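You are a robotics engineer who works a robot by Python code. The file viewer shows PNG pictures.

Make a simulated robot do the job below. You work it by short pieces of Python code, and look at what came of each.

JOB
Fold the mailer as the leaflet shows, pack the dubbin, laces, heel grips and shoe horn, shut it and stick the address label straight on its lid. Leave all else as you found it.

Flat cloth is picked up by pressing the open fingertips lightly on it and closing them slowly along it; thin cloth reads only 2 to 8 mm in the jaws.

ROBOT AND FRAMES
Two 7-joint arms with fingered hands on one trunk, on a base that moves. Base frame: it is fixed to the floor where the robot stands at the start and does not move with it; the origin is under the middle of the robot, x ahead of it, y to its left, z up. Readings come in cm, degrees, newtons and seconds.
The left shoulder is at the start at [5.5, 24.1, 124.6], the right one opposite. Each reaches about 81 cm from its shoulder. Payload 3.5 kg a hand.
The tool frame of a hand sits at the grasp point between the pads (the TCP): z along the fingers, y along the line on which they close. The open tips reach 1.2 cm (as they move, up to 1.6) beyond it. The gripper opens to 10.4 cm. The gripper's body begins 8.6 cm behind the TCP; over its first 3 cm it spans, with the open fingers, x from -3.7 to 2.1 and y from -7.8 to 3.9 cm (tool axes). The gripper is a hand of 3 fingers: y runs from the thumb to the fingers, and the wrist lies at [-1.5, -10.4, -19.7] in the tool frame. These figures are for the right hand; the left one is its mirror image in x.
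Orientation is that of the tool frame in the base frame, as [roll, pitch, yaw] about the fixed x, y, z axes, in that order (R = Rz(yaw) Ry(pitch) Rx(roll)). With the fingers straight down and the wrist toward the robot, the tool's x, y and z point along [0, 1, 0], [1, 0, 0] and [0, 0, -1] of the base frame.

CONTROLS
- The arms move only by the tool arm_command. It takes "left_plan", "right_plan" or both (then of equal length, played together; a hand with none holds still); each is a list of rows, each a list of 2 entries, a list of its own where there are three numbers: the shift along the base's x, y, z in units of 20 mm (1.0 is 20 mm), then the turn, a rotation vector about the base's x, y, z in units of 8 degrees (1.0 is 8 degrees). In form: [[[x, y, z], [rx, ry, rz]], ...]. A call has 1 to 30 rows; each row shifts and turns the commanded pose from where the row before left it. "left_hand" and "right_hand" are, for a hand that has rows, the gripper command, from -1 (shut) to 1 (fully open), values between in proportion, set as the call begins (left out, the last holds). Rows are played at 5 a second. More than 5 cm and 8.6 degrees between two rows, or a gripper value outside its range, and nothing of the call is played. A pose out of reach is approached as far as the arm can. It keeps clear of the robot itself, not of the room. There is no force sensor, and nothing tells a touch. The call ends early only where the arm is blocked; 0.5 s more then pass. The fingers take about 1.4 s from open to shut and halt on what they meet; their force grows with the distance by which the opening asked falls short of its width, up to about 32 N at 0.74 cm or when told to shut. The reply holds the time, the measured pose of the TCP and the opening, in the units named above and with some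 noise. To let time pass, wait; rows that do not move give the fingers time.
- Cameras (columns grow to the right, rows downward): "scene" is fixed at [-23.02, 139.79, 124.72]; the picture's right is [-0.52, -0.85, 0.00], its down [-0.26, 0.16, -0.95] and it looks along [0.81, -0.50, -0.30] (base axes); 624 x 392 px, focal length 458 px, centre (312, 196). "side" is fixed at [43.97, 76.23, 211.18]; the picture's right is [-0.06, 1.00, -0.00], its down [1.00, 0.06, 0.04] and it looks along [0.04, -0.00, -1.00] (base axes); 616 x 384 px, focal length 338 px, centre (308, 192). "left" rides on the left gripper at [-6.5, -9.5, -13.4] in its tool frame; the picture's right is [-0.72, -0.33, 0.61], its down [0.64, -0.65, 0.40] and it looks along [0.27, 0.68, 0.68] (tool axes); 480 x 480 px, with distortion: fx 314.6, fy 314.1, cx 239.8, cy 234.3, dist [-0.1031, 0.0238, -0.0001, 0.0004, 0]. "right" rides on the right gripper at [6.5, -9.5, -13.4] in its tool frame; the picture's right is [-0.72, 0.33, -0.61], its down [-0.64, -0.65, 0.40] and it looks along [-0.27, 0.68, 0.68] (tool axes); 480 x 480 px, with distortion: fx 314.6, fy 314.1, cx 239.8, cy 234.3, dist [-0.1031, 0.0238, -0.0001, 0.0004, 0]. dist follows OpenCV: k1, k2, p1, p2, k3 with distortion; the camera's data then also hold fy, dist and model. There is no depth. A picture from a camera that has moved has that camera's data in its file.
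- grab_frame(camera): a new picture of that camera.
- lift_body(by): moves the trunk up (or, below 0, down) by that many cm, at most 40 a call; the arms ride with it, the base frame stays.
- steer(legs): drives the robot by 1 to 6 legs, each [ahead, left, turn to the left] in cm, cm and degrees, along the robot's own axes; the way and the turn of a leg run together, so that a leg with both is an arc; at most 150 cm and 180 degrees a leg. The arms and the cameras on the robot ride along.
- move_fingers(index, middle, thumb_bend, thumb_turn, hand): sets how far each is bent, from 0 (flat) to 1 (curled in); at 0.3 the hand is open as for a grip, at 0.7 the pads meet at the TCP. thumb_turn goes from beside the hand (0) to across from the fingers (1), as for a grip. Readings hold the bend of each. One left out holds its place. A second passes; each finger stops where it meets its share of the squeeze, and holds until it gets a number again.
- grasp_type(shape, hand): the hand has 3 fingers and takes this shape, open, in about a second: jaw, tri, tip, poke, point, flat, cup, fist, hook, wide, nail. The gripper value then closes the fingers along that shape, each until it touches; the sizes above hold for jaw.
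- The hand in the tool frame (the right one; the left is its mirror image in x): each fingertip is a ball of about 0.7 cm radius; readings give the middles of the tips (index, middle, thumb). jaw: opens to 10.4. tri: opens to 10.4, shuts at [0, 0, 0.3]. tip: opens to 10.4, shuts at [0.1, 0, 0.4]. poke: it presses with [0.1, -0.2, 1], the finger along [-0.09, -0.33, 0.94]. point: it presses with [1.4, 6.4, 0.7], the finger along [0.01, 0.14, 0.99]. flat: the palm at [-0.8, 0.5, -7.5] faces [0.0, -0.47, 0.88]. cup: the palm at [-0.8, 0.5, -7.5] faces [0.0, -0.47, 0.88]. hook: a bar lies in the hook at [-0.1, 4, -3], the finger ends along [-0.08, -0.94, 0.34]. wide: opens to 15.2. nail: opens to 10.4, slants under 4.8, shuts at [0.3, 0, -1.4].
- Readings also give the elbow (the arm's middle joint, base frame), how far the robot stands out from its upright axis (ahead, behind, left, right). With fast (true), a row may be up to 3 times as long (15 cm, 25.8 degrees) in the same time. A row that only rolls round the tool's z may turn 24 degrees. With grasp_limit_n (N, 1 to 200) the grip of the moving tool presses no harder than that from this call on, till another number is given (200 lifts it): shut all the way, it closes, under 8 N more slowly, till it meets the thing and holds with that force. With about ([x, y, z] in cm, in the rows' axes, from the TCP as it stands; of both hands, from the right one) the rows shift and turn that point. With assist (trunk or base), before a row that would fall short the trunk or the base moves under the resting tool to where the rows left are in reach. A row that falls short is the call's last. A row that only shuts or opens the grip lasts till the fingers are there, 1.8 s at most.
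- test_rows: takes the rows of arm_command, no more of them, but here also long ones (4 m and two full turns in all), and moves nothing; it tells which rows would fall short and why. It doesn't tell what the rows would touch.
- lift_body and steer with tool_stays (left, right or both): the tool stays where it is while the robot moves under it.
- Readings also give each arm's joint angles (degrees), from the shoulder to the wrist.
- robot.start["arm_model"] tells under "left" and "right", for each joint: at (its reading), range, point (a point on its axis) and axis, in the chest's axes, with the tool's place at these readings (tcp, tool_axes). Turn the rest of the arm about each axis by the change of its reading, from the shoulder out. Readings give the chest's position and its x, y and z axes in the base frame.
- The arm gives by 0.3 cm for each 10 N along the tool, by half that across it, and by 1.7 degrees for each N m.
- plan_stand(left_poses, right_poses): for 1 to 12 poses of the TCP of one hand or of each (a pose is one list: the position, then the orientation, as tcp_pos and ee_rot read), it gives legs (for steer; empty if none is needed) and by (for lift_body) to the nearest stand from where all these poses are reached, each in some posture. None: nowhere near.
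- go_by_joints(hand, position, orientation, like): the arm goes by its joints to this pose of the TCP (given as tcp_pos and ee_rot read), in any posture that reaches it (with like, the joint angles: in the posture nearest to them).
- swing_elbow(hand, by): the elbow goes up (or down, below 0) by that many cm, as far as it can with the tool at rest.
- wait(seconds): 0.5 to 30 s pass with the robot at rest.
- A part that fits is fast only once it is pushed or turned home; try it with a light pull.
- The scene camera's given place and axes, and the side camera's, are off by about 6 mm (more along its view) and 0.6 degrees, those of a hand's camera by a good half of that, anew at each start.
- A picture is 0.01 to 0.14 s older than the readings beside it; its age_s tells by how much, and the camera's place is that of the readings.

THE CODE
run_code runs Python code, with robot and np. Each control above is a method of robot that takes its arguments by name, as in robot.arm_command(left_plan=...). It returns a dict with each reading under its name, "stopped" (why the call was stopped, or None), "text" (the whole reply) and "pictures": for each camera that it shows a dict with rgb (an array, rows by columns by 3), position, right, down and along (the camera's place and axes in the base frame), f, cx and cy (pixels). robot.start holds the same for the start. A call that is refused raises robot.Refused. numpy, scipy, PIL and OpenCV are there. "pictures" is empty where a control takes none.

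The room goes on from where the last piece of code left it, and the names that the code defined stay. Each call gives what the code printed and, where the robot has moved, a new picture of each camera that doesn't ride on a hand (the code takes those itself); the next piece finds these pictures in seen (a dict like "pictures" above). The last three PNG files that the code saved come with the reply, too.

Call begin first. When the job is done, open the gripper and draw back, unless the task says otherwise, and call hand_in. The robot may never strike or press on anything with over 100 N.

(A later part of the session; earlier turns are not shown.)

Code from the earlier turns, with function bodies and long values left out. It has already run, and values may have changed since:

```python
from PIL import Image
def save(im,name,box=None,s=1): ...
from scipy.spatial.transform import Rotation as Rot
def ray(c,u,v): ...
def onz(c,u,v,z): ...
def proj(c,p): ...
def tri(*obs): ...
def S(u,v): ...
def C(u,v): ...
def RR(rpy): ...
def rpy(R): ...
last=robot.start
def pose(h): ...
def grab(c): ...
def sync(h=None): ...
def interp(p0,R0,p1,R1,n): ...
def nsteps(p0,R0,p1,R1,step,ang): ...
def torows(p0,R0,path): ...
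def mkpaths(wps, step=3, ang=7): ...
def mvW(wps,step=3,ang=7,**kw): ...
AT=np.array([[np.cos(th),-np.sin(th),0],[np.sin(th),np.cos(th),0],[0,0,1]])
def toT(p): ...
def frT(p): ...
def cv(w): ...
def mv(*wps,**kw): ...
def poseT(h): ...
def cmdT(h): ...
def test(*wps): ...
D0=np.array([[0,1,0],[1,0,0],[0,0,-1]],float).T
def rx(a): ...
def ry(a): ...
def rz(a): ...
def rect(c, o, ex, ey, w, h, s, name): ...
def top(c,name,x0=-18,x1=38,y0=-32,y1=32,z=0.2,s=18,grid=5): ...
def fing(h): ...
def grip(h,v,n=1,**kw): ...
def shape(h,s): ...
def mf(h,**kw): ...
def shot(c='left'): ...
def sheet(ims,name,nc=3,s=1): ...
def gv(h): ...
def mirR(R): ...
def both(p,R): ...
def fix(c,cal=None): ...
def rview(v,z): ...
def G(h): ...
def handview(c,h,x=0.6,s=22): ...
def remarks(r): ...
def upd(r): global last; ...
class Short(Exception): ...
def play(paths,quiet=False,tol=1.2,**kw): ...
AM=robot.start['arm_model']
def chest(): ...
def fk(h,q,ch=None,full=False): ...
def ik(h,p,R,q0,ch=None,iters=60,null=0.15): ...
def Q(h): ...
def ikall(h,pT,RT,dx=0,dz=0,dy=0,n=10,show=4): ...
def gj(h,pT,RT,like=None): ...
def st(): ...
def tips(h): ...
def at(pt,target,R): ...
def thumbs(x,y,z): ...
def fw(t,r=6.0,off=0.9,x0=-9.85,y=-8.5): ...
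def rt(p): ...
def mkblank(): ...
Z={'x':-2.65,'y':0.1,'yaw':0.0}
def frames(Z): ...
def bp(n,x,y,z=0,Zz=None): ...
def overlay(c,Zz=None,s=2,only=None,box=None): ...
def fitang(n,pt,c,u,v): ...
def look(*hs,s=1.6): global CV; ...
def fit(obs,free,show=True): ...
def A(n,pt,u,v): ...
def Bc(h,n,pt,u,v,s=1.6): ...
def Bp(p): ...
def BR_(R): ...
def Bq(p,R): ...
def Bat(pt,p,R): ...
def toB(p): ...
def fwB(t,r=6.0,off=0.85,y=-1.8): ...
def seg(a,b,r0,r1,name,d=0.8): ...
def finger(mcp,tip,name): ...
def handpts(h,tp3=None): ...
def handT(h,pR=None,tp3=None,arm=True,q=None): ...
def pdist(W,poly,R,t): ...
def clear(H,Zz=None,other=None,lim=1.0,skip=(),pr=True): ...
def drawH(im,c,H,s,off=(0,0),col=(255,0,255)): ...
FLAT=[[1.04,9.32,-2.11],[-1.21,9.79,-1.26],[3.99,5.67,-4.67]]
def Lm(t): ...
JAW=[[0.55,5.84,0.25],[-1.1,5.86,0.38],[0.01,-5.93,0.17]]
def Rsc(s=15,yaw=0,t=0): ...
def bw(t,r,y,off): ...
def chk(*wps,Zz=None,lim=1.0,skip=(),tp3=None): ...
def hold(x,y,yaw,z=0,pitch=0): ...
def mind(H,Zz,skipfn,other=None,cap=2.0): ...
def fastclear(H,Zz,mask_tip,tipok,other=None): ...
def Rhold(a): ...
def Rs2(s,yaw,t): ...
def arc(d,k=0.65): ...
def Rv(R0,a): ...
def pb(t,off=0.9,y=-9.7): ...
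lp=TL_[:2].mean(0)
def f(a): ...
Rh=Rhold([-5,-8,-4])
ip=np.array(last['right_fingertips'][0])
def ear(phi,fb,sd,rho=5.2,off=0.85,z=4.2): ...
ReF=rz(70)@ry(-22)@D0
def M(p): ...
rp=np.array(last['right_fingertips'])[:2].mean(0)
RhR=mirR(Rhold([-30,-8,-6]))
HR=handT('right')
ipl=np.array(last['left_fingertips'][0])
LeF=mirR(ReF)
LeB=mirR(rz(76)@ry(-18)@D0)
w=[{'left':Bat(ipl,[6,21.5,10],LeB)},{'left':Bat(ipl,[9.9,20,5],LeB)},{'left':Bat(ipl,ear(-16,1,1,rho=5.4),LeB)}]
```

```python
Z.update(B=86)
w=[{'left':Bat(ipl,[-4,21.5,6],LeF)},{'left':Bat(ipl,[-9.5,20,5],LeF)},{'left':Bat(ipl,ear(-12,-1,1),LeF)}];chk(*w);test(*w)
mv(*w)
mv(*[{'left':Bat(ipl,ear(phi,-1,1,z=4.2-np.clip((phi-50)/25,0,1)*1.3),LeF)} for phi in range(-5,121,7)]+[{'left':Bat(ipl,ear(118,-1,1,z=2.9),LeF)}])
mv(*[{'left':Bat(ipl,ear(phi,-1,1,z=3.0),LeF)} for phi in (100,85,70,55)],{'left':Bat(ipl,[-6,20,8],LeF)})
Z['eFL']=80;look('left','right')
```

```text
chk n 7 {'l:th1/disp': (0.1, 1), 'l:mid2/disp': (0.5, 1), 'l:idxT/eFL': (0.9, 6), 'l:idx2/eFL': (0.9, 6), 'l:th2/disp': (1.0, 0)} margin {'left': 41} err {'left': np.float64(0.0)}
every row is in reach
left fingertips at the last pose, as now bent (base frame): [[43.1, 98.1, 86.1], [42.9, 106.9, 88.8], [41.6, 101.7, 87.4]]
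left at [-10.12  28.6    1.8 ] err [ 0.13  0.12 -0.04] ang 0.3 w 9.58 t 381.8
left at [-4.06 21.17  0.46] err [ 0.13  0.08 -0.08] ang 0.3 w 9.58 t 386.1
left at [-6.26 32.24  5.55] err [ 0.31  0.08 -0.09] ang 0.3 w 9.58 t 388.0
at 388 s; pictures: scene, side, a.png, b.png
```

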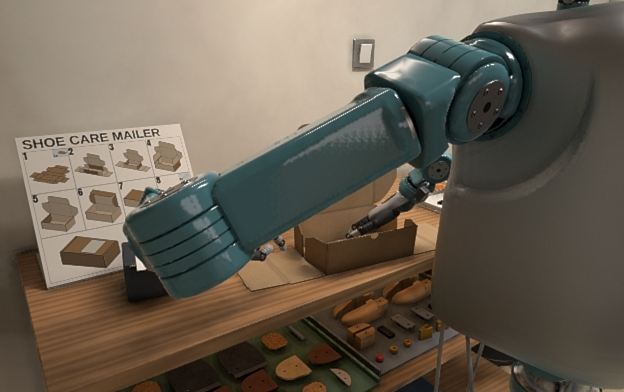

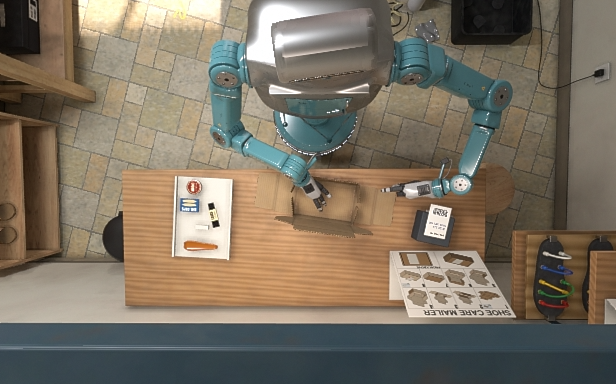

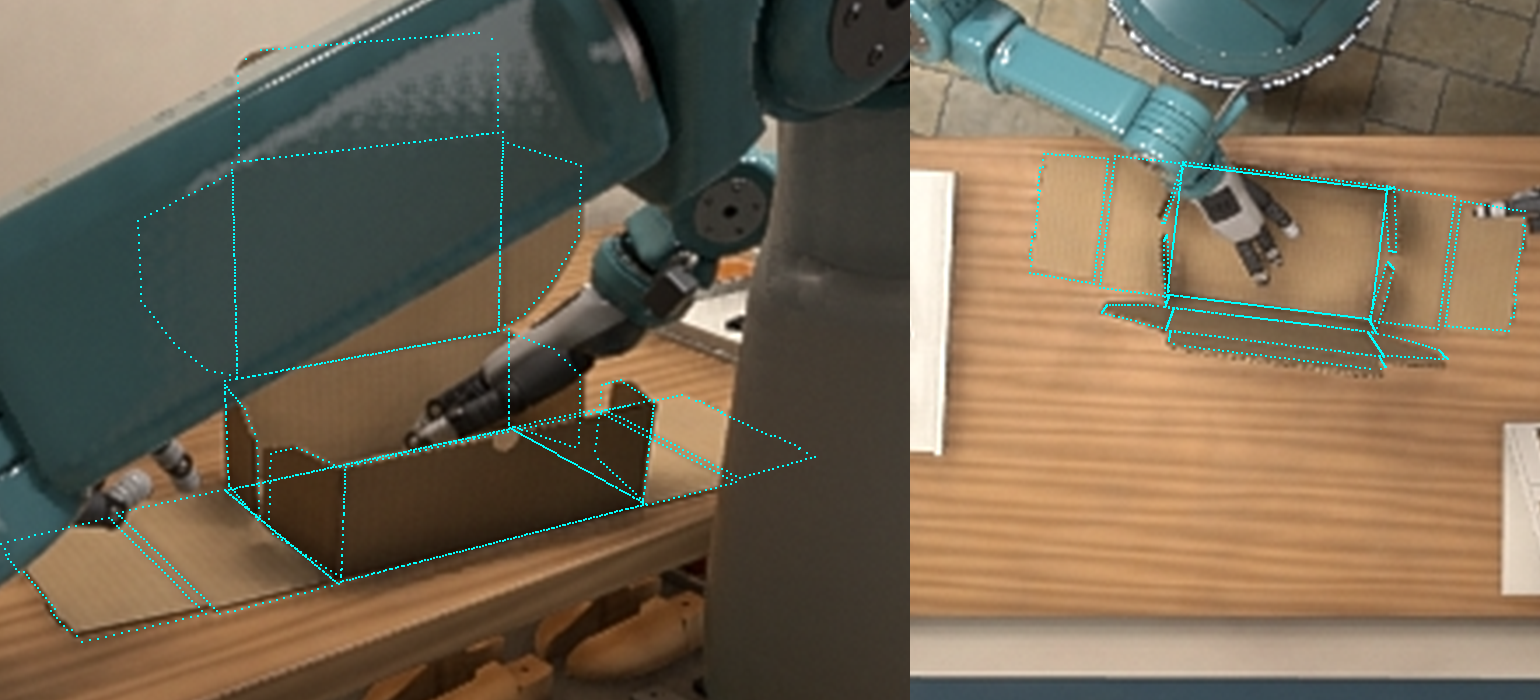

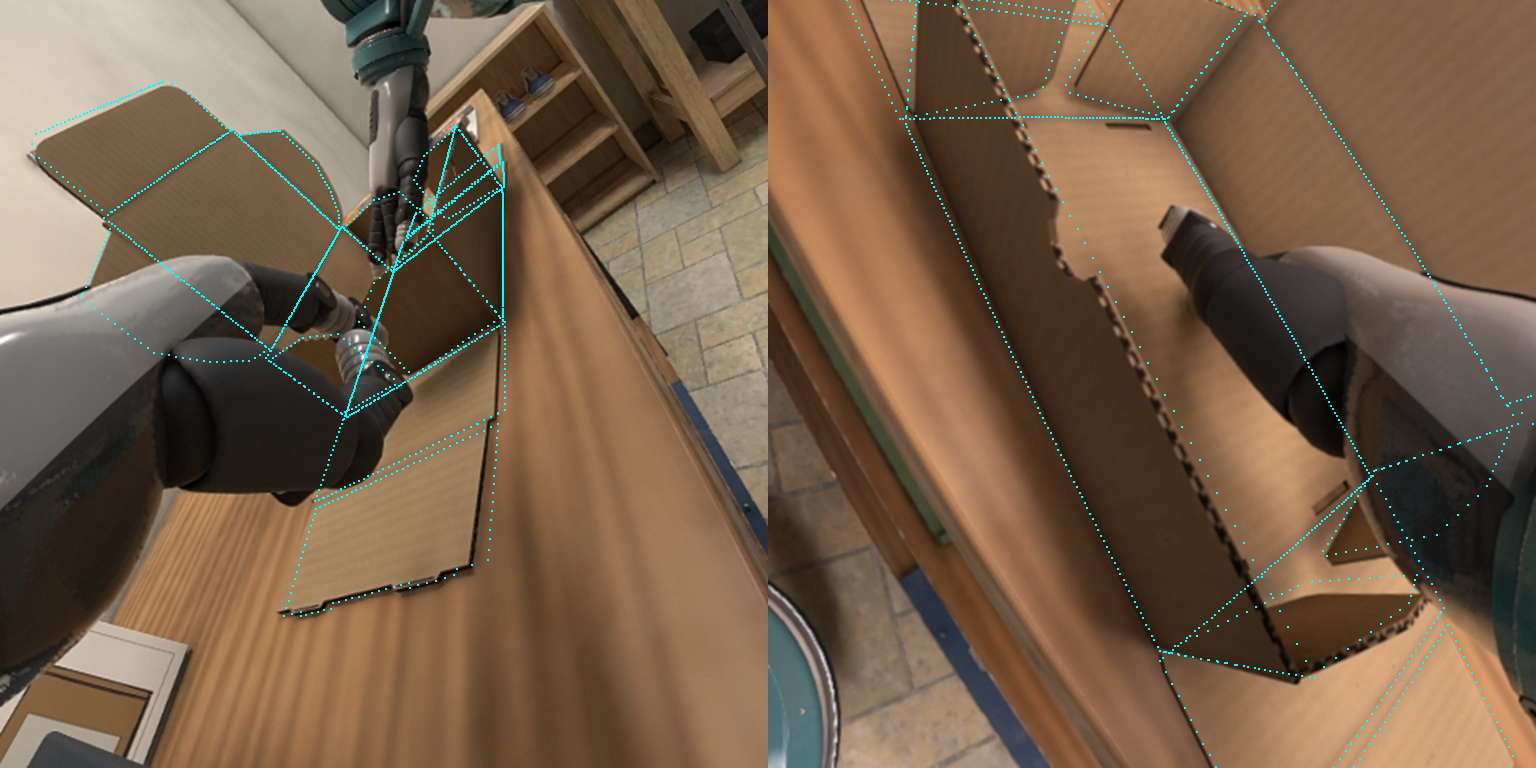

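```python
def go(*wps,safe=0.4,Zz=None,skip=(),**kw):
    paths=mkpaths([cv(w) for w in wps],3,10);qs={h:Q(h) for h in paths};worst={}
    for i in range(len(next(iter(paths.values())))):
        Hs={}
        for h in('left','right'):
            if h in paths:
                p,R=paths[h][i];qs[h]=ik(h,p,R,qs[h],iters=12,null=0.1)[0];Hs[h]=handT(h,(toT(p),AT.T@R),q=qs[h])
            else: Hs[h]=handT(h)
        for h in paths:
            for k,v in clear(Hs[h],Zz,Hs['left' if h=='right' else 'right'],safe,skip,False).items():
                k=h[0]+':'+k
                if v<worst.get(k,(9,))[0]: worst[k]=(v,i)
    if worst: print('TOO CLOSE',worst);raise Short('clearance')
    return mv(*wps,**kw)
Z.update(x=-2.85,yaw=-7.3,F=87.5)
mv({'right':Bat(rp,[2.3,-0.5,3],RhR)},quiet=True)
go({'right':Bat(rp,[1,-0.5,13],RhR),'left':([-8,30,14],rz(-45)@ry(-10)@D0)})
upd(robot.steer(legs=[[-8,0,0]],tool_stays='both'));sync()
shape('right','jaw');grip('right',-0.1,5);print(fing('right'))
w=[{'right':Bq([-7.25,-0.3,12],D0)},{'right':Bq([-7.25,-0.3,3.0],D0)}]
test(*w,{'right':([-16.9,1.2,3],D0)});st()
```

```text
left at [-7.94 29.9  13.84] err [ 0.06 -0.1  -0.16] ang 0.3 w 9.58 t 390.3
right at [-10.02   1.51  13.22] err [ 0.11 -0.18 -0.16] ang 0.4 w 3.98 t 390.3
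('jaw', 4.56, [0.52, 0.52, 0.52, 1.0], [[0.65, 2.94, 0.51], [-1.1, 3.08, 0.39], [0.06, -3.05, 0.27]])
every row is in reach
right fingertips at the last pose, as now bent (base frame): [[40.5, 77.2, 84.6], [40.7, 75.5, 84.6], [34.4, 76.2, 84.7]]
base [-0.9, 75.44, 3.6] chest [-51.21   2.6   39.26] [-30.7, 44.7]
left [-7.9  29.89 13.89] [ 37.5  68.3 -33.9 114.   82.2 -50.1 -13.3] elbow [-40.88  54.07  29.6 ]
right [-9.85  1.65 13.36] [  52.    12.2  -47.2  110.1   33.7 -100.6   40. ] elbow [-26.59 -25.55  19.13]
at 396 s; pictures: scene, side
```

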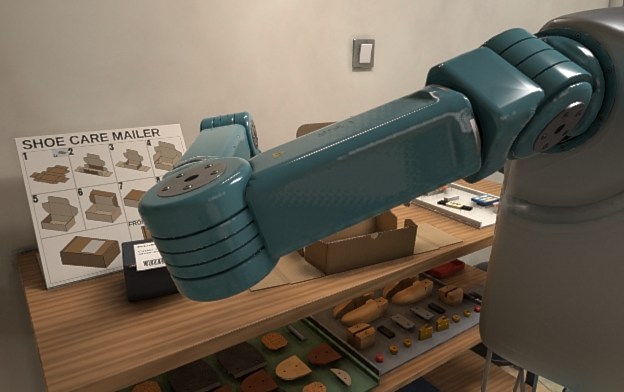

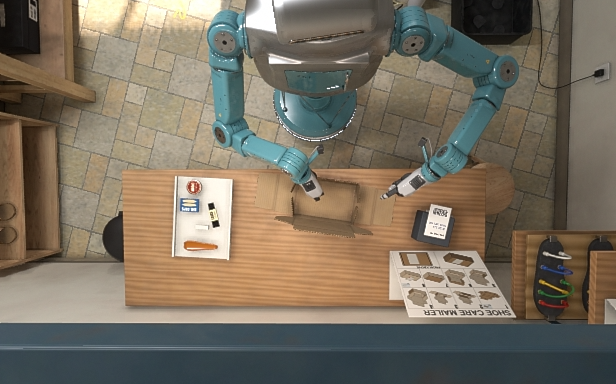

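```python
go(*w)
grip('right',-1,grasp_limit_n=15);print(fing('right'))
gp=np.array([-7.25,-0.3,3.0])
def holdR(x,y,yaw,z=0): R=rz(yaw);return {'right':(np.array([x,y,z])+R@gp,R@D0)}
mv(holdR(-3,5,-3,0.1),holdR(-6,2.5,1.5,0.1),holdR(-9.6,2,1,0.1),step=0.7,ang=1.5)
Z.update(x=-9.6,y=2,yaw=0);look('left','right')
```

```text
right at [-10.12   6.3    3.09] err [-0.04  0.12  0.09] ang 0.5 w 4.56 t 398.4
('jaw', 0.0, [0.7, 0.71, 0.69, 1.0], [[0.58, 0.47, 0.41], [-1.14, 0.52, 0.41], [-0.1, -0.93, 0.31]])
right at [-16.9    1.55   3.11] err [-0.05 -0.03  0.01] ang 0.2 w 0.0 t 404.3
at 404 s; pictures: scene, side, a.png, b.png
```

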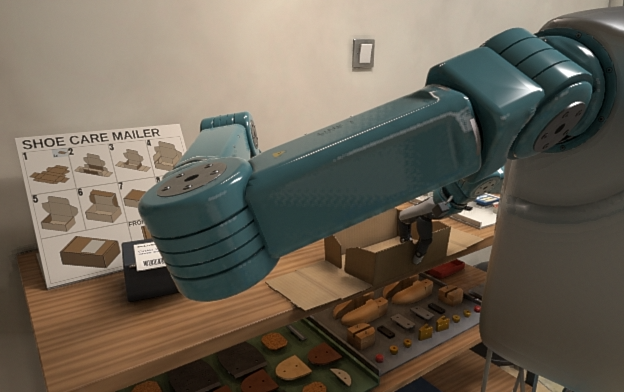

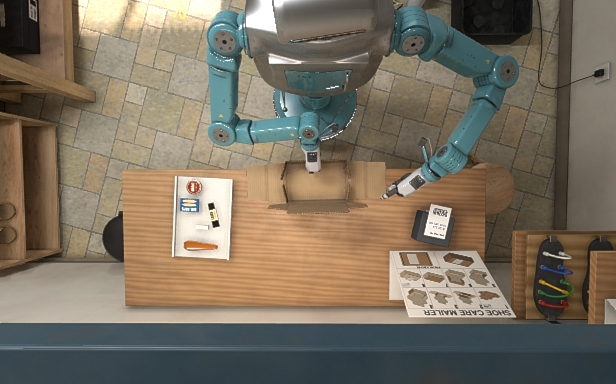

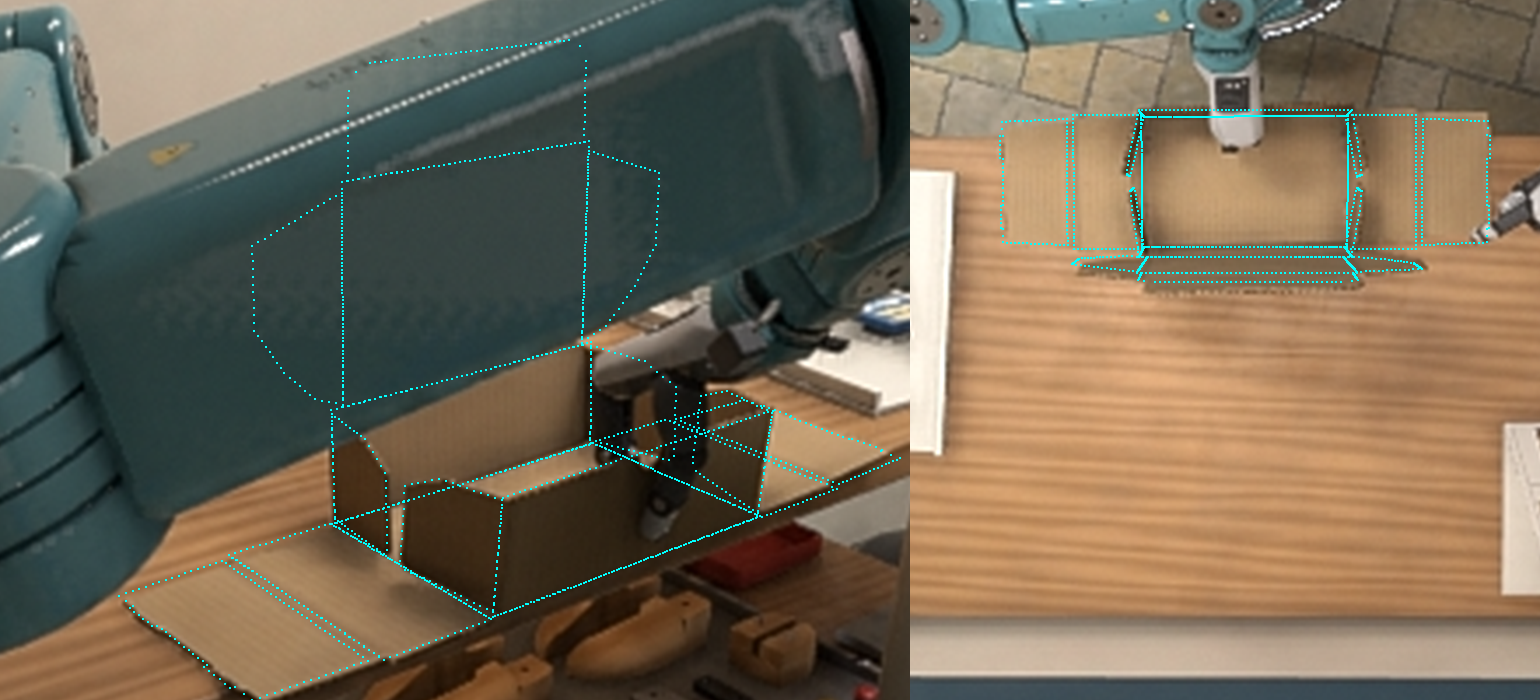

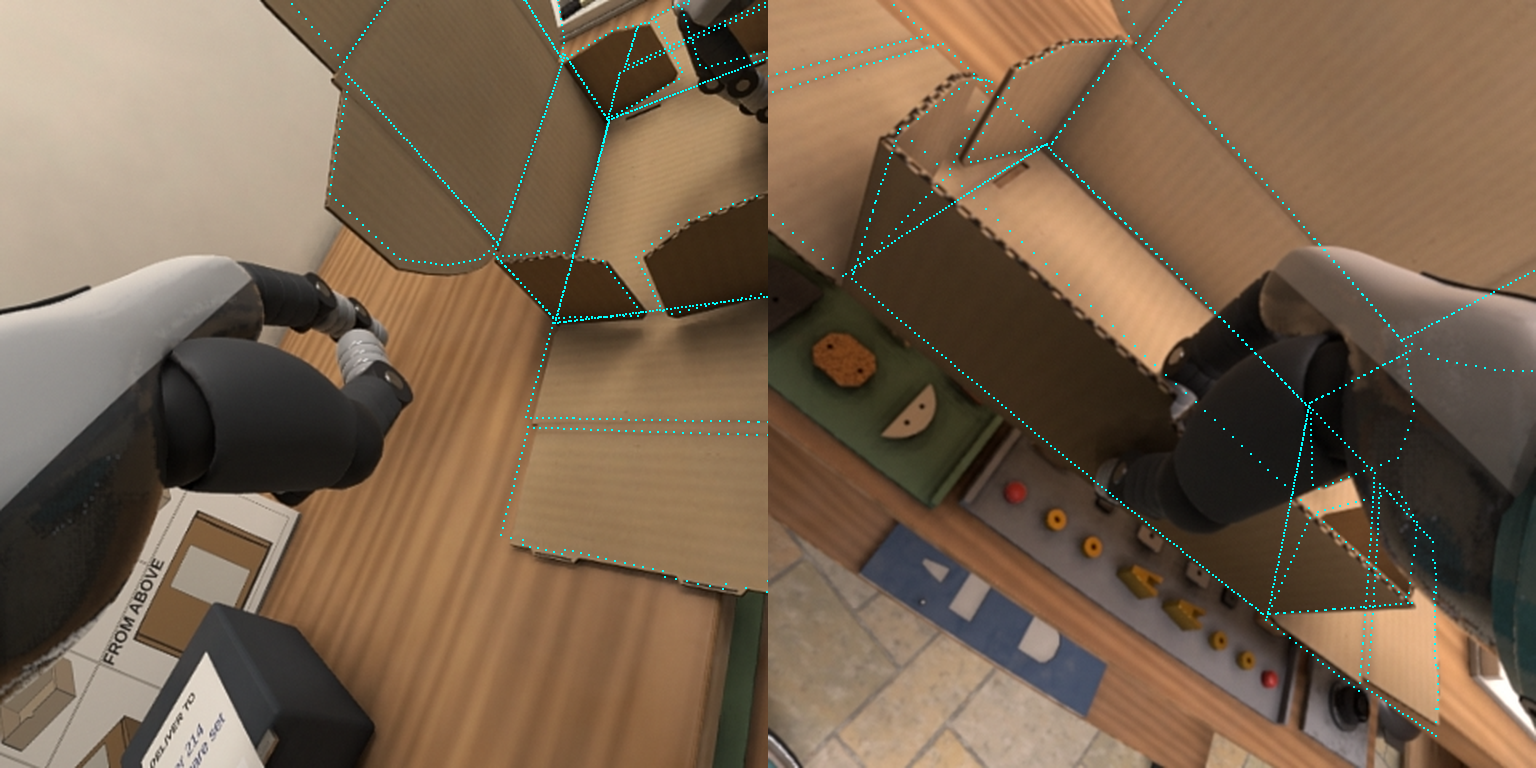

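```python
import inspect
st()
print(Z)
look('left','right')
```

```text
base [-0.9, 75.44, 3.6] chest [-51.22   2.61  39.29] [-30.7, 44.7]
left [-7.9  29.89 13.89] [ 37.5  68.3 -33.9 113.9  82.2 -50.  -13.3] elbow [-40.88  54.07  29.6 ]
right [-16.9    1.55   3.11] [  53.1   17.6  -83.   118.8   11.3 -101.7   84.9] elbow [-27.53 -27.91  19.16]
{'x': -9.6, 'y': 2, 'yaw': 0, 'F': 87.5, 'z': 0.05, 'pitch': 0, 'roll': 0, 'B': 86, 'lid': 2, 'dR': 4, 'eBR': 81.5, 'eFR': 78, 'eBL': 80, 'eFL': 80}
at 404 s; pictures: a.png, b.png
```

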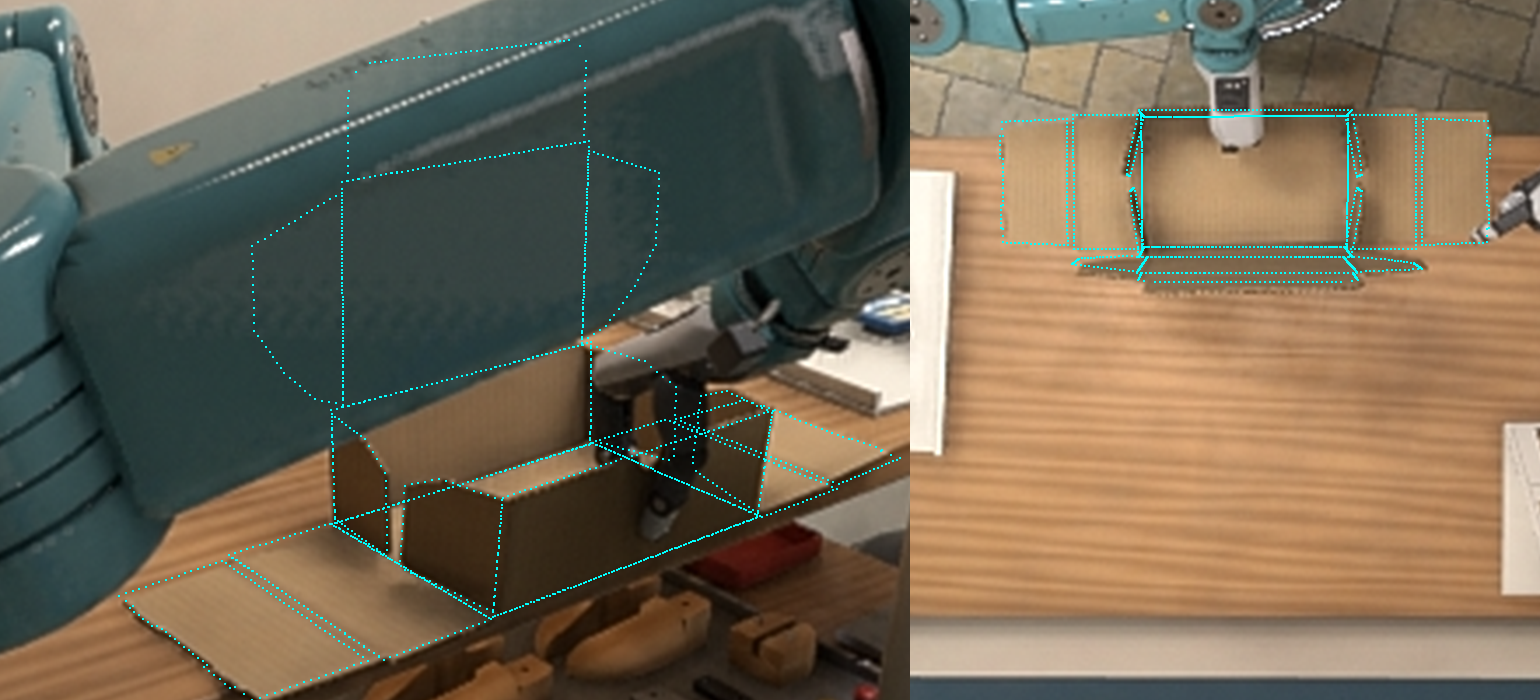

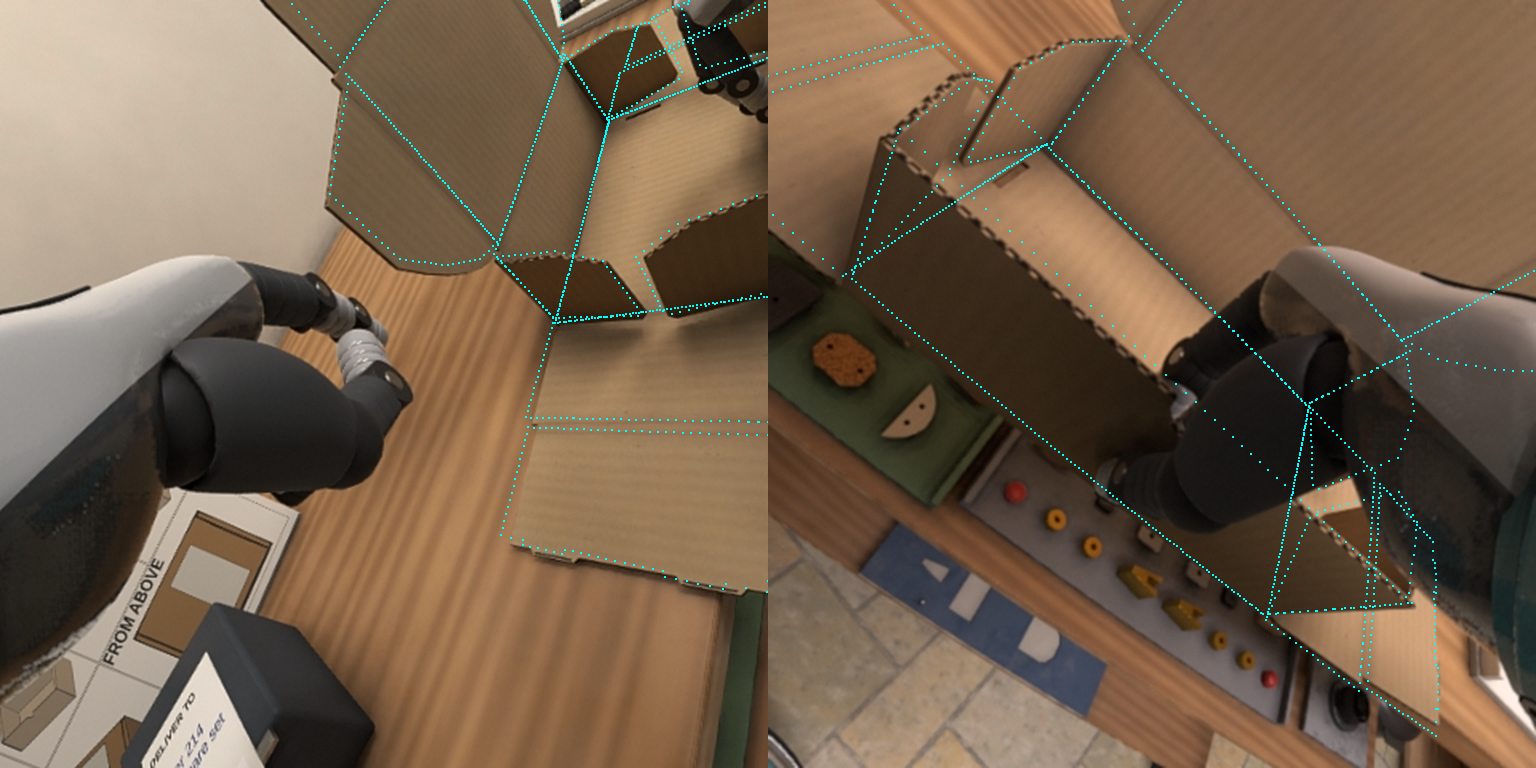

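```python
print(ip,ipl,rp,lp,FLAT,JAW)
print(fing('left'),fing('right'))
```

```text
[1.21 5.96 0.26] [-1.35  6.33  0.01] [-0.09  8.79 -0.86] [ 0.13  8.79 -0.98] [[1.04, 9.32, -2.11], [-1.21, 9.79, -1.26], [3.99, 5.67, -4.67]] [[0.55, 5.84, 0.25], [-1.1, 5.86, 0.38], [0.01, -5.93, 0.17]]
('point', 9.58, [0.29, 1.0, 0.98, 0.87], [[-1.43, 6.34, -0.1], [1.02, -0.67, -5.73], [-1.7, 3.1, -2.79]]) ('jaw', 0.0, [0.7, 0.71, 0.69, 1.0], [[0.71, 0.29, 0.38], [-1.25, 0.36, 0.35], [0.04, -0.96, 0.3]])
at 404 s; pictures: none, as the robot has not moved
```

```python
print(RhR.round(2),HR)
print(AM['left']['range'])
ipl=np.array([-1.4,6.34,-0.05])
for yaw,pit in[(-20,50),(-40,50),(-40,60),(-20,60),(-55,55)]:
    R=rz(yaw)@ry(-pit)@D0
    pR=Bat(ipl,[-5.9,22,-1.8],R)
    print(yaw,pit,'wrist',(pR[0]+pR[1]@[1.5,-10.4,-19.7]).round(1))
    o=ikall('left',*pR,n=6,show=2)
    if o: clear(handT('left',pR,q=o[0][0]),lim=1.2)
```

```text
[[-0.48  0.86 -0.17]
 [ 0.87  0.5   0.02]
 [ 0.1  -0.14 -0.98]] (array([[ -4.57,   2.96,   8.07],
       [ -4.07,   3.29,   7.34],
       [ -3.57,   3.61,   6.61],
       [ -3.07,   3.93,   5.88],
       [ -2.57,   4.25,   5.15],
       [ -2.07,   4.57,   4.42],
       [ -2.07,   4.57,   4.42],
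       [ -1.92,   4.75,   3.57],
       [ -1.76,   4.94,   2.72],
       [ -1.6 ,   5.12,   1.86],
       [ -1.45,   5.31,   1.01],
       [ -3.79,   1.14,   7.86],
       [ -3.28,   1.46,   7.15],
       [ -2.77,   1.79,   6.43],
       [ -2.26,   2.11,   5.71],
       [ -1.75,   2.44,   4.99],
       [ -1.24,   2.76,   4.27],
       [ -1.24,   2.76,   4.27],
       [ -0.84,   3.03,   3.58],
       [ -0.44,   3.3 ,   2.9 ],
       [ -0.05,   3.57,   2.21],
       [  0.25,   3.77,   1.7 ],
       [  0.74,   4.11,   0.84],
       [ -4.72,   2.42,   8.47],
       [ -5.39,   2.08,   8.9 ],
       [ -6.06,   1.74,   9.34],
       [ -6.74,   1.41,   9.77],
       [ -7.41,   1.07,  10.21],
       [ -8.08,   0.73,  10.64],
       [ -8.08,   0.73,  10.64],
       [ -8.69,   0.37,  11.09],
       [ -9.29,   0.  ,  11.54],
       [ -9.89,  -0.36,  11.99],
       [-10.5 ,  -0.73,  12.44],
       [-11.1 ,  -1.09,  12.89],
       [-11.71,  -1.46,  13.34],
       [ -4.01,   0.78,   8.29],
       [ -4.68,   0.44,   8.72],
       [ -5.36,   0.1 ,   9.16],
       [ -6.03,  -0.24,   9.59],
       [ -6.7 ,  -0.58,  10.02],
       [ -7.37,  -0.91,  10.46],
       [ -7.37,  -0.91,  10.46],
       [ -7.98,  -1.28,  10.91],
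       [ -8.58,  -1.64,  11.36],
       [ -9.19,  -2.01,  11.81],
       [ -9.79,  -2.37,  12.26],
       [-10.39,  -2.74,  12.7 ],
       [-11.  ,  -3.1 ,  13.15],
       [ -8.49,   1.38,   9.84],
       [ -8.53,   1.98,   9.2 ],
       [ -8.57,   2.58,   8.57],
       [ -8.6 ,   3.18,   7.94],
       [ -8.64,   3.78,   7.3 ],
       [ -8.64,   3.78,   7.3 ],
       [ -8.23,   4.37,   6.83],
       [ -7.83,   4.96,   6.35],
       [ -7.42,   5.55,   5.88],
       [ -7.01,   6.14,   5.4 ],
       [ -6.6 ,   6.72,   4.93],
       [ -6.6 ,   6.72,   4.93],
       [ -5.47,   6.88,   5.13],
       [ -4.33,   7.04,   5.34],
       [-11.72,  -3.38,  15.89],
       [-12.04,  -3.6 ,  16.6 ],
       [-12.37,  -3.83,  17.31],
       [-12.7 ,  -4.05,  18.02],
       [-13.03,  -4.27,  18.74],
       [-13.36,  -4.49,  19.45],
       [-13.69,  -4.71,  20.16],
       [-14.02,  -4.93,  20.87],
       [-14.35,  -5.15,  21.59],
       [-14.35,  -5.15,  21.59],
       [-13.56,  -2.18,  17.64],
       [-14.11,  -1.59,  17.56],
       [-14.66,  -1.  ,  17.49],
       [-15.21,  -0.41,  17.41],
       [-15.76,   0.19,  17.33],
       [-16.31,   0.78,  17.25],
       [-16.86,   1.37,  17.17],
       [-17.41,   1.96,  17.09],
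       [-17.96,   2.56,  17.01],
       [-18.18,   2.71,  16.75],
       [-14.37,  -5.16,  21.64],
       [-15.38,  -6.95,  20.98],
       [-16.38,  -8.74,  20.33],
       [-17.39, -10.53,  19.68],
       [-18.39, -12.31,  19.02],
       [-19.4 , -14.1 ,  18.37],
       [-20.4 , -15.89,  17.72],
       [-21.41, -17.68,  17.06],
       [-22.41, -19.47,  16.41],
       [-23.42, -21.25,  15.75],
       [-24.42, -23.04,  15.1 ],
       [-25.43, -24.83,  14.45],
       [-26.43, -26.62,  13.79],
       [-27.44, -28.4 ,  13.14],
       [-27.44, -28.4 ,  13.14],
       [-28.81, -27.71,  15.75],
       [-30.19, -27.01,  18.35],
       [-31.57, -26.32,  20.96],
       [-32.95, -25.62,  23.57],
       [-34.33, -24.93,  26.17],
       [-35.71, -24.23,  28.78],
       [-37.08, -23.54,  31.39],
       [-38.46, -22.84,  33.99],
       [-39.84, -22.15,  36.6 ],
       [-41.22, -21.45,  39.21]]), array([1.15, 1.14, 1.13, 1.12, 1.11, 1.1 , 1.05, 0.99, 0.93, 0.85, 0.78, 1.15, 1.14, 1.13, 1.12, 1.11, 1.1 , 1.05, 1.  , 0.95, 0.9 , 0.85, 0.78, 1.3 , 1.4 ,
       1.5 , 1.6 , 1.7 , 1.8 , 1.8 , 1.87, 1.93, 2.  , 2.07, 2.13, 2.2 , 1.3 , 1.4 , 1.5 , 1.6 , 1.7 , 1.8 , 1.8 , 1.87, 1.93, 2.  , 2.07, 2.13, 2.2 , 1.9 ,
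       1.75, 1.6 , 1.45, 1.3 , 1.2 , 1.18, 1.16, 1.14, 1.12, 1.1 , 0.95, 0.86, 0.78, 3.2 , 3.2 , 3.2 , 3.2 , 3.2 , 3.2 , 3.2 , 3.2 , 3.2 , 4.6 , 0.8 , 0.8 ,
       0.8 , 0.8 , 0.8 , 0.8 , 0.8 , 0.8 , 0.8 , 1.8 , 3.8 , 3.89, 3.98, 4.08, 4.17, 4.26, 4.35, 4.45, 4.54, 4.63, 4.72, 4.82, 4.91, 5.  , 5.  , 5.05, 5.1 ,
       5.15, 5.2 , 5.25, 5.3 , 5.35, 5.4 , 5.45, 5.5 ]), ['idx1', 'idx1', 'idx1', 'idx1', 'idx1', 'idx1', 'idx2', 'idx2', 'idx2', 'idxT', 'idxT', 'mid1', 'mid1', 'mid1', 'mid1', 'mid1', 'mid1', 'mid2', 'mid2', 'mid2', 'mid2', 'midT', 'midT', 'palm', 'palm', 'palm', 'palm', 'palm', 'palm', 'palm', 'palm', 'palm', 'palm', 'palm', 'palm', 'palm', 'palm', 'palm', 'palm', 'palm', 'palm', 'palm', 'palm', 'palm', 'palm', 'palm', 'palm', 'palm', 'palm', 'th1', 'th1', 'th1', 'th1', 'th1', 'th2', 'th2', 'th2', 'th2', 'th2', 'th2', 'thT', 'thT', 'thT', 'wrist', 'wrist', 'wrist', 'wrist', 'wrist', 'wrist', 'wrist', 'wrist', 'wrist', 'wrist', 'cam', 'cam', 'cam', 'cam', 'cam', 'cam', 'cam', 'cam', 'cam', 'cam', 'fore', 'fore', 'fore', 'fore', 'fore', 'fore', 'fore', 'fore', 'fore', 'fore', 'fore', 'fore', 'fore', 'fore', 'upper', 'upper', 'upper', 'upper', 'upper', 'upper', 'upper', 'upper', 'upper', 'upper', 'upper'])
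[[-66.0, 170.0], [-23.0, 147.0], [-147.0, 147.0], [2.0, 144.0], [-164.0, 164.0], [-115.0, 115.0], [-172.0, 172.0]]
-20 50 wrist [-38.8  35.6  -2. ]
   left [-13.  47. -39.  95.  56.  41. -24.] margin 49 elbow [-55.  47.  18.]
   left [-23.  32. -16.  95.  21.  29.   0.] margin 43 elbow [-60.  42.  15.]
    {'idx2/iL': -0.1, 'idxT/table': 0.3, 'idxT/iL': 0.4, 'idx1/iL': 0.6}
-40 50 wrist [-33.4  42.8  -2. ]
   left [  8.  57. -60.  84.  38.  47.   3.] margin 60 elbow [-48.  51.  21.]
   left [ -5.  50. -36.  84.  16.  42.  18.] margin 60 elbow [-52.  49.  18.]
    {'idx2/iL': -0.3, 'idx1/iL': 0.1, 'idxT/table': 0.3, 'idxT/iL': 0.4, 'idx2/table': 1.1}
-40 60 wrist [-33.1  42.5  -6.5]
   left [  8.  48. -56.  70.  30.  61.   9.] margin 54 elbow [-47.  47.  17.]
   left [  -1.   -1.   36.   70.  106.  -83. -119.] margin 22 elbow [-51.  28.   9.]
    {'idx2/iL': 0.1, 'idxT/table': 0.3, 'idx1/iL': 0.4, 'idxT/iL': 0.5}
-20 60 wrist [-38.4  35.4  -6.5]
   left [ -3.  44. -51.  82.  52.  58. -18.] margin 57 elbow [-52.  46.  16.]
   left [-14.  34. -28.  82.  28.  49.  -4.] margin 52 elbow [-56.  42.  14.]
    {'idx2/iL': 0.2, 'idxT/table': 0.3, 'idxT/iL': 0.5, 'idx1/iL': 1.0}
-55 55 wrist [-27.9  46.7  -4.2]
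   left [ 21.  51. -68.  64.  19.  65.  24.] margin 50 elbow [-43.  49.  19.]
   left [   2.   14.   20.   64.  112.  -83. -115.] margin 32 elbow [-49.  35.  10.]
    {'idx2/iL': -0.5, 'idx1/iL': -0.4, 'idxT/table': 0.3, 'idxT/iL': 0.4, 'idx2/table': 0.9, 'mid1/table': 1.0, 'mid2/table': 1.0}
at 404 s; pictures: none, as the robot has not moved
```

```python
FH=[[1.0,8.55,-1.35],[-1.2,9.05,-0.6],[3.99,5.67,-4.67]]
# recover tool-frame tips of earlier holder from HR is awkward; use rp mean & FLAT thumb
for a in [[-30,-8,-6],[-20,-8,-5],[-45,-8,-6],[-60,-8,-6]]:
  for tx,ty in[(2,-1),(3,-1),(1,-2)]:
    R=mirR(Rhold(a));pR=Bat(rp,[tx,ty,0.9],R)
    print(a,tx,ty,end=' ')
    clear(handT('right',pR,tp3=[[1.0,8.5,-1.2],[-1.2,9.1,-0.5],[3.99,5.67,-4.67]]),lim=1.5,skip=('floor','table'))
c=G('scene');save(c['rgb'],'c.png') if False else Image.fromarray(c['rgb']).resize((1248,784),Image.LANCZOS).save('c.png')
```

```text
[-30, -8, -6] 2 -1     {'th1/F': 0.2, 'th2/F': 0.3}
[-30, -8, -6] 3 -1     {'th1/F': 1.1, 'th2/F': 1.2}
[-30, -8, -6] 1 -2     {'th1/F': -0.8, 'th2/F': -0.7, 'thT/F': 1.1}
[-20, -8, -5] 2 -1     {'th1/F': -0.1, 'th2/F': 0.0}
[-20, -8, -5] 3 -1     {'th1/F': 0.9, 'th2/F': 1.0}
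[-20, -8, -5] 1 -2     {'th1/F': -1.0, 'th2/F': -0.9, 'thT/F': 1.4}
[-45, -8, -6] 2 -1     {'th1/F': 0.9, 'th2/F': 1.0}
[-45, -8, -6] 3 -1     {}
[-45, -8, -6] 1 -2     {'th1/F': -0.1, 'th2/F': -0.0, 'thT/F': 1.0}
[-60, -8, -6] 2 -1     {}
[-60, -8, -6] 3 -1     {}
[-60, -8, -6] 1 -2     {'th2/F': 1.1, 'th1/F': 1.1, 'thT/F': 1.3}
at 404 s; pictures: c.png
```

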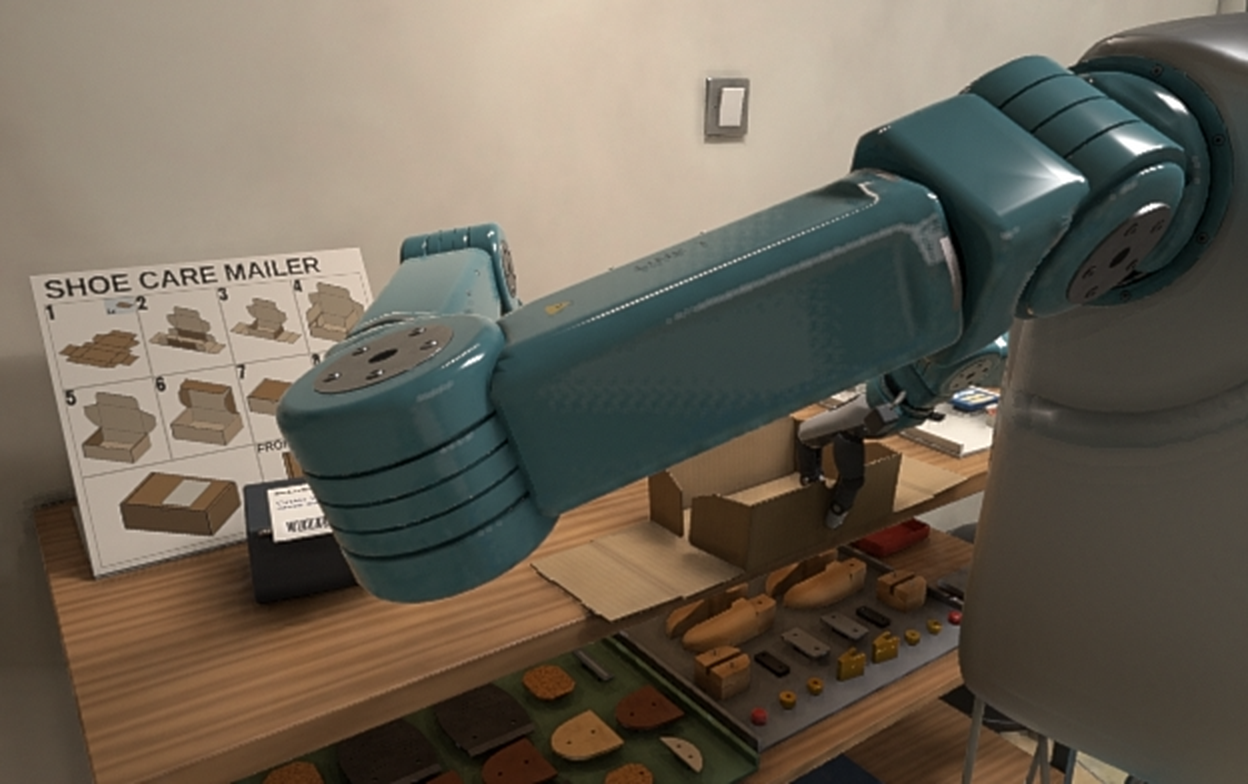

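```python
grip('right',0.0,n=3,grasp_limit_n=200)
print(fing('right'))
p,R=cmdT('right')
mv({'right':(p+[0,0,9],None)})
shape('right','flat'); mf('right',index=0.12,middle=0.08); print(fing('right'))
t=np.array(last['right_fingertips']); rp=t[:2].mean(0); print(rp)
RhR=mirR(Rhold([-66,-8,-6]))
go({'right':Bat(rp,[0.5,-0.5,11],RhR)})
print(tips('right').round(2))
chk({'right':Bat(rp,[0.5,-0.5,0.9],RhR)},skip=('floor','table'))
```

```text
('jaw', 5.18, [0.5, 0.5, 0.5, 1.0], [[0.6, 3.29, 0.42], [-1.1, 3.29, 0.39], [0.06, -3.39, 0.34]])
right at [-16.88   1.47  12.29] err [-0.04 -0.11  0.19] ang 0.2 w 5.18 t 407.4
('fingers', 3.97, [0.12, 0.08, 0.33, 0.05], [[0.84, 8.34, -1.12], [-1.09, 9.52, -0.98], [4.08, 5.74, -4.77]])
[-0.13  8.93 -1.05]
right at [-13.21  -6.69  11.02] err [-0.24 -0.07 -0.2 ] ang 0.4 w 3.96 t 412.4
[[-10.47   1.31  11.07]
 [ -8.27   1.57  10.58]
 [-13.91   0.61  15.34]]
chk n 4 {'r:th2/F': (0.7, 3), 'r:thT/F': (0.8, 3)} margin {'right': 34} err {'right': np.float64(0.0)}
at 412 s; pictures: scene, side
```

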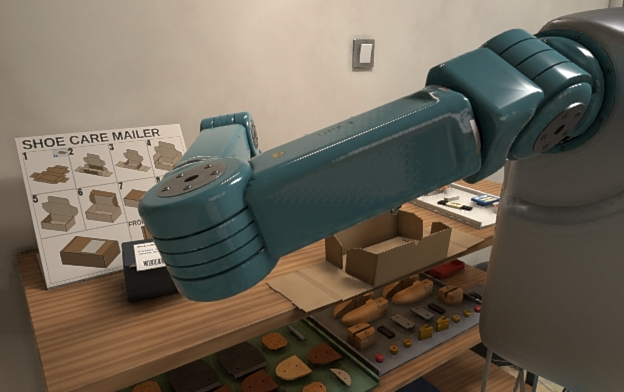

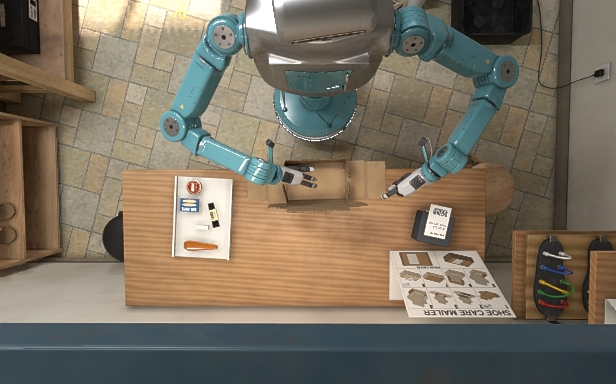

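```python
mf('right',index=0.14,middle=0.08); print(fing('right'))
def level(h,R):
    t=np.array(last[h+'_fingertips'])[:2]@R.T;d=t[0]-t[1];dh=d*[1,1,0]
    ax=np.cross(d,dh);s_=np.linalg.norm(ax)/np.linalg.norm(d)/np.linalg.norm(dh)
    if s_<1e-4: return R
    print('level by',np.degrees(np.arcsin(s_)).round(1))
    return Rot.from_rotvec(ax/np.linalg.norm(ax)*np.arcsin(s_)).as_matrix()@R
rp=np.array(last['right_fingertips'])[:2].mean(0)
RhR=level('right',mirR(Rhold([-68,-8,-6])))
go({'right':Bat(rp,[0.7,-0.5,2.5],RhR)})
print(tips('right').round(2))
Ru=rz(-25)@ry(-64)@D0
go({'left':Bat(ipl,[-7,26,12],rz(-35)@ry(-40)@D0)},{'left':Bat(ipl,[-11,24,4],Ru)},{'left':Bat(ipl,[-10,23,-2.2],Ru)})
print(tips('left').round(2)); st()
look('left','right')
```

```text
('fingers', 4.05, [0.13, 0.08, 0.33, 0.05], [[0.91, 8.08, -0.91], [-1.09, 9.52, -0.98], [4.08, 5.74, -4.77]])
level by 7.9
right at [-12.51  -6.63   1.93] err [-0.13 -0.   -0.15] ang 0.1 w 4.05 t 415.2
[[-10.22   1.21   2.37]
 [ -7.82   1.77   2.37]
 [-13.99   0.5    6.33]]
left at [-21.55  27.37  -7.83] err [-0.06 -0.06  0.09] ang 0.2 w 9.58 t 418.2
[[-19.71  24.97  -2.19]
 [-26.05  30.61  -5.94]
 [-23.32  26.33  -3.82]]
base [-0.9, 75.44, 3.6] chest [-51.21   2.6   39.24] [-30.7, 44.7]
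left [-21.55  27.37  -7.83] [  0.7  46.3 -62.3  74.3  49.8  71.6 -12.3] elbow [-50.47  46.89  16.41]
right [-12.52  -6.62   1.93] [ 55.5  41.1 -70.2 108.6  61.5 -57.1  -6.4] elbow [-29.84 -39.34  23.6 ]
at 418 s; pictures: scene, side, a.png, b.png
```

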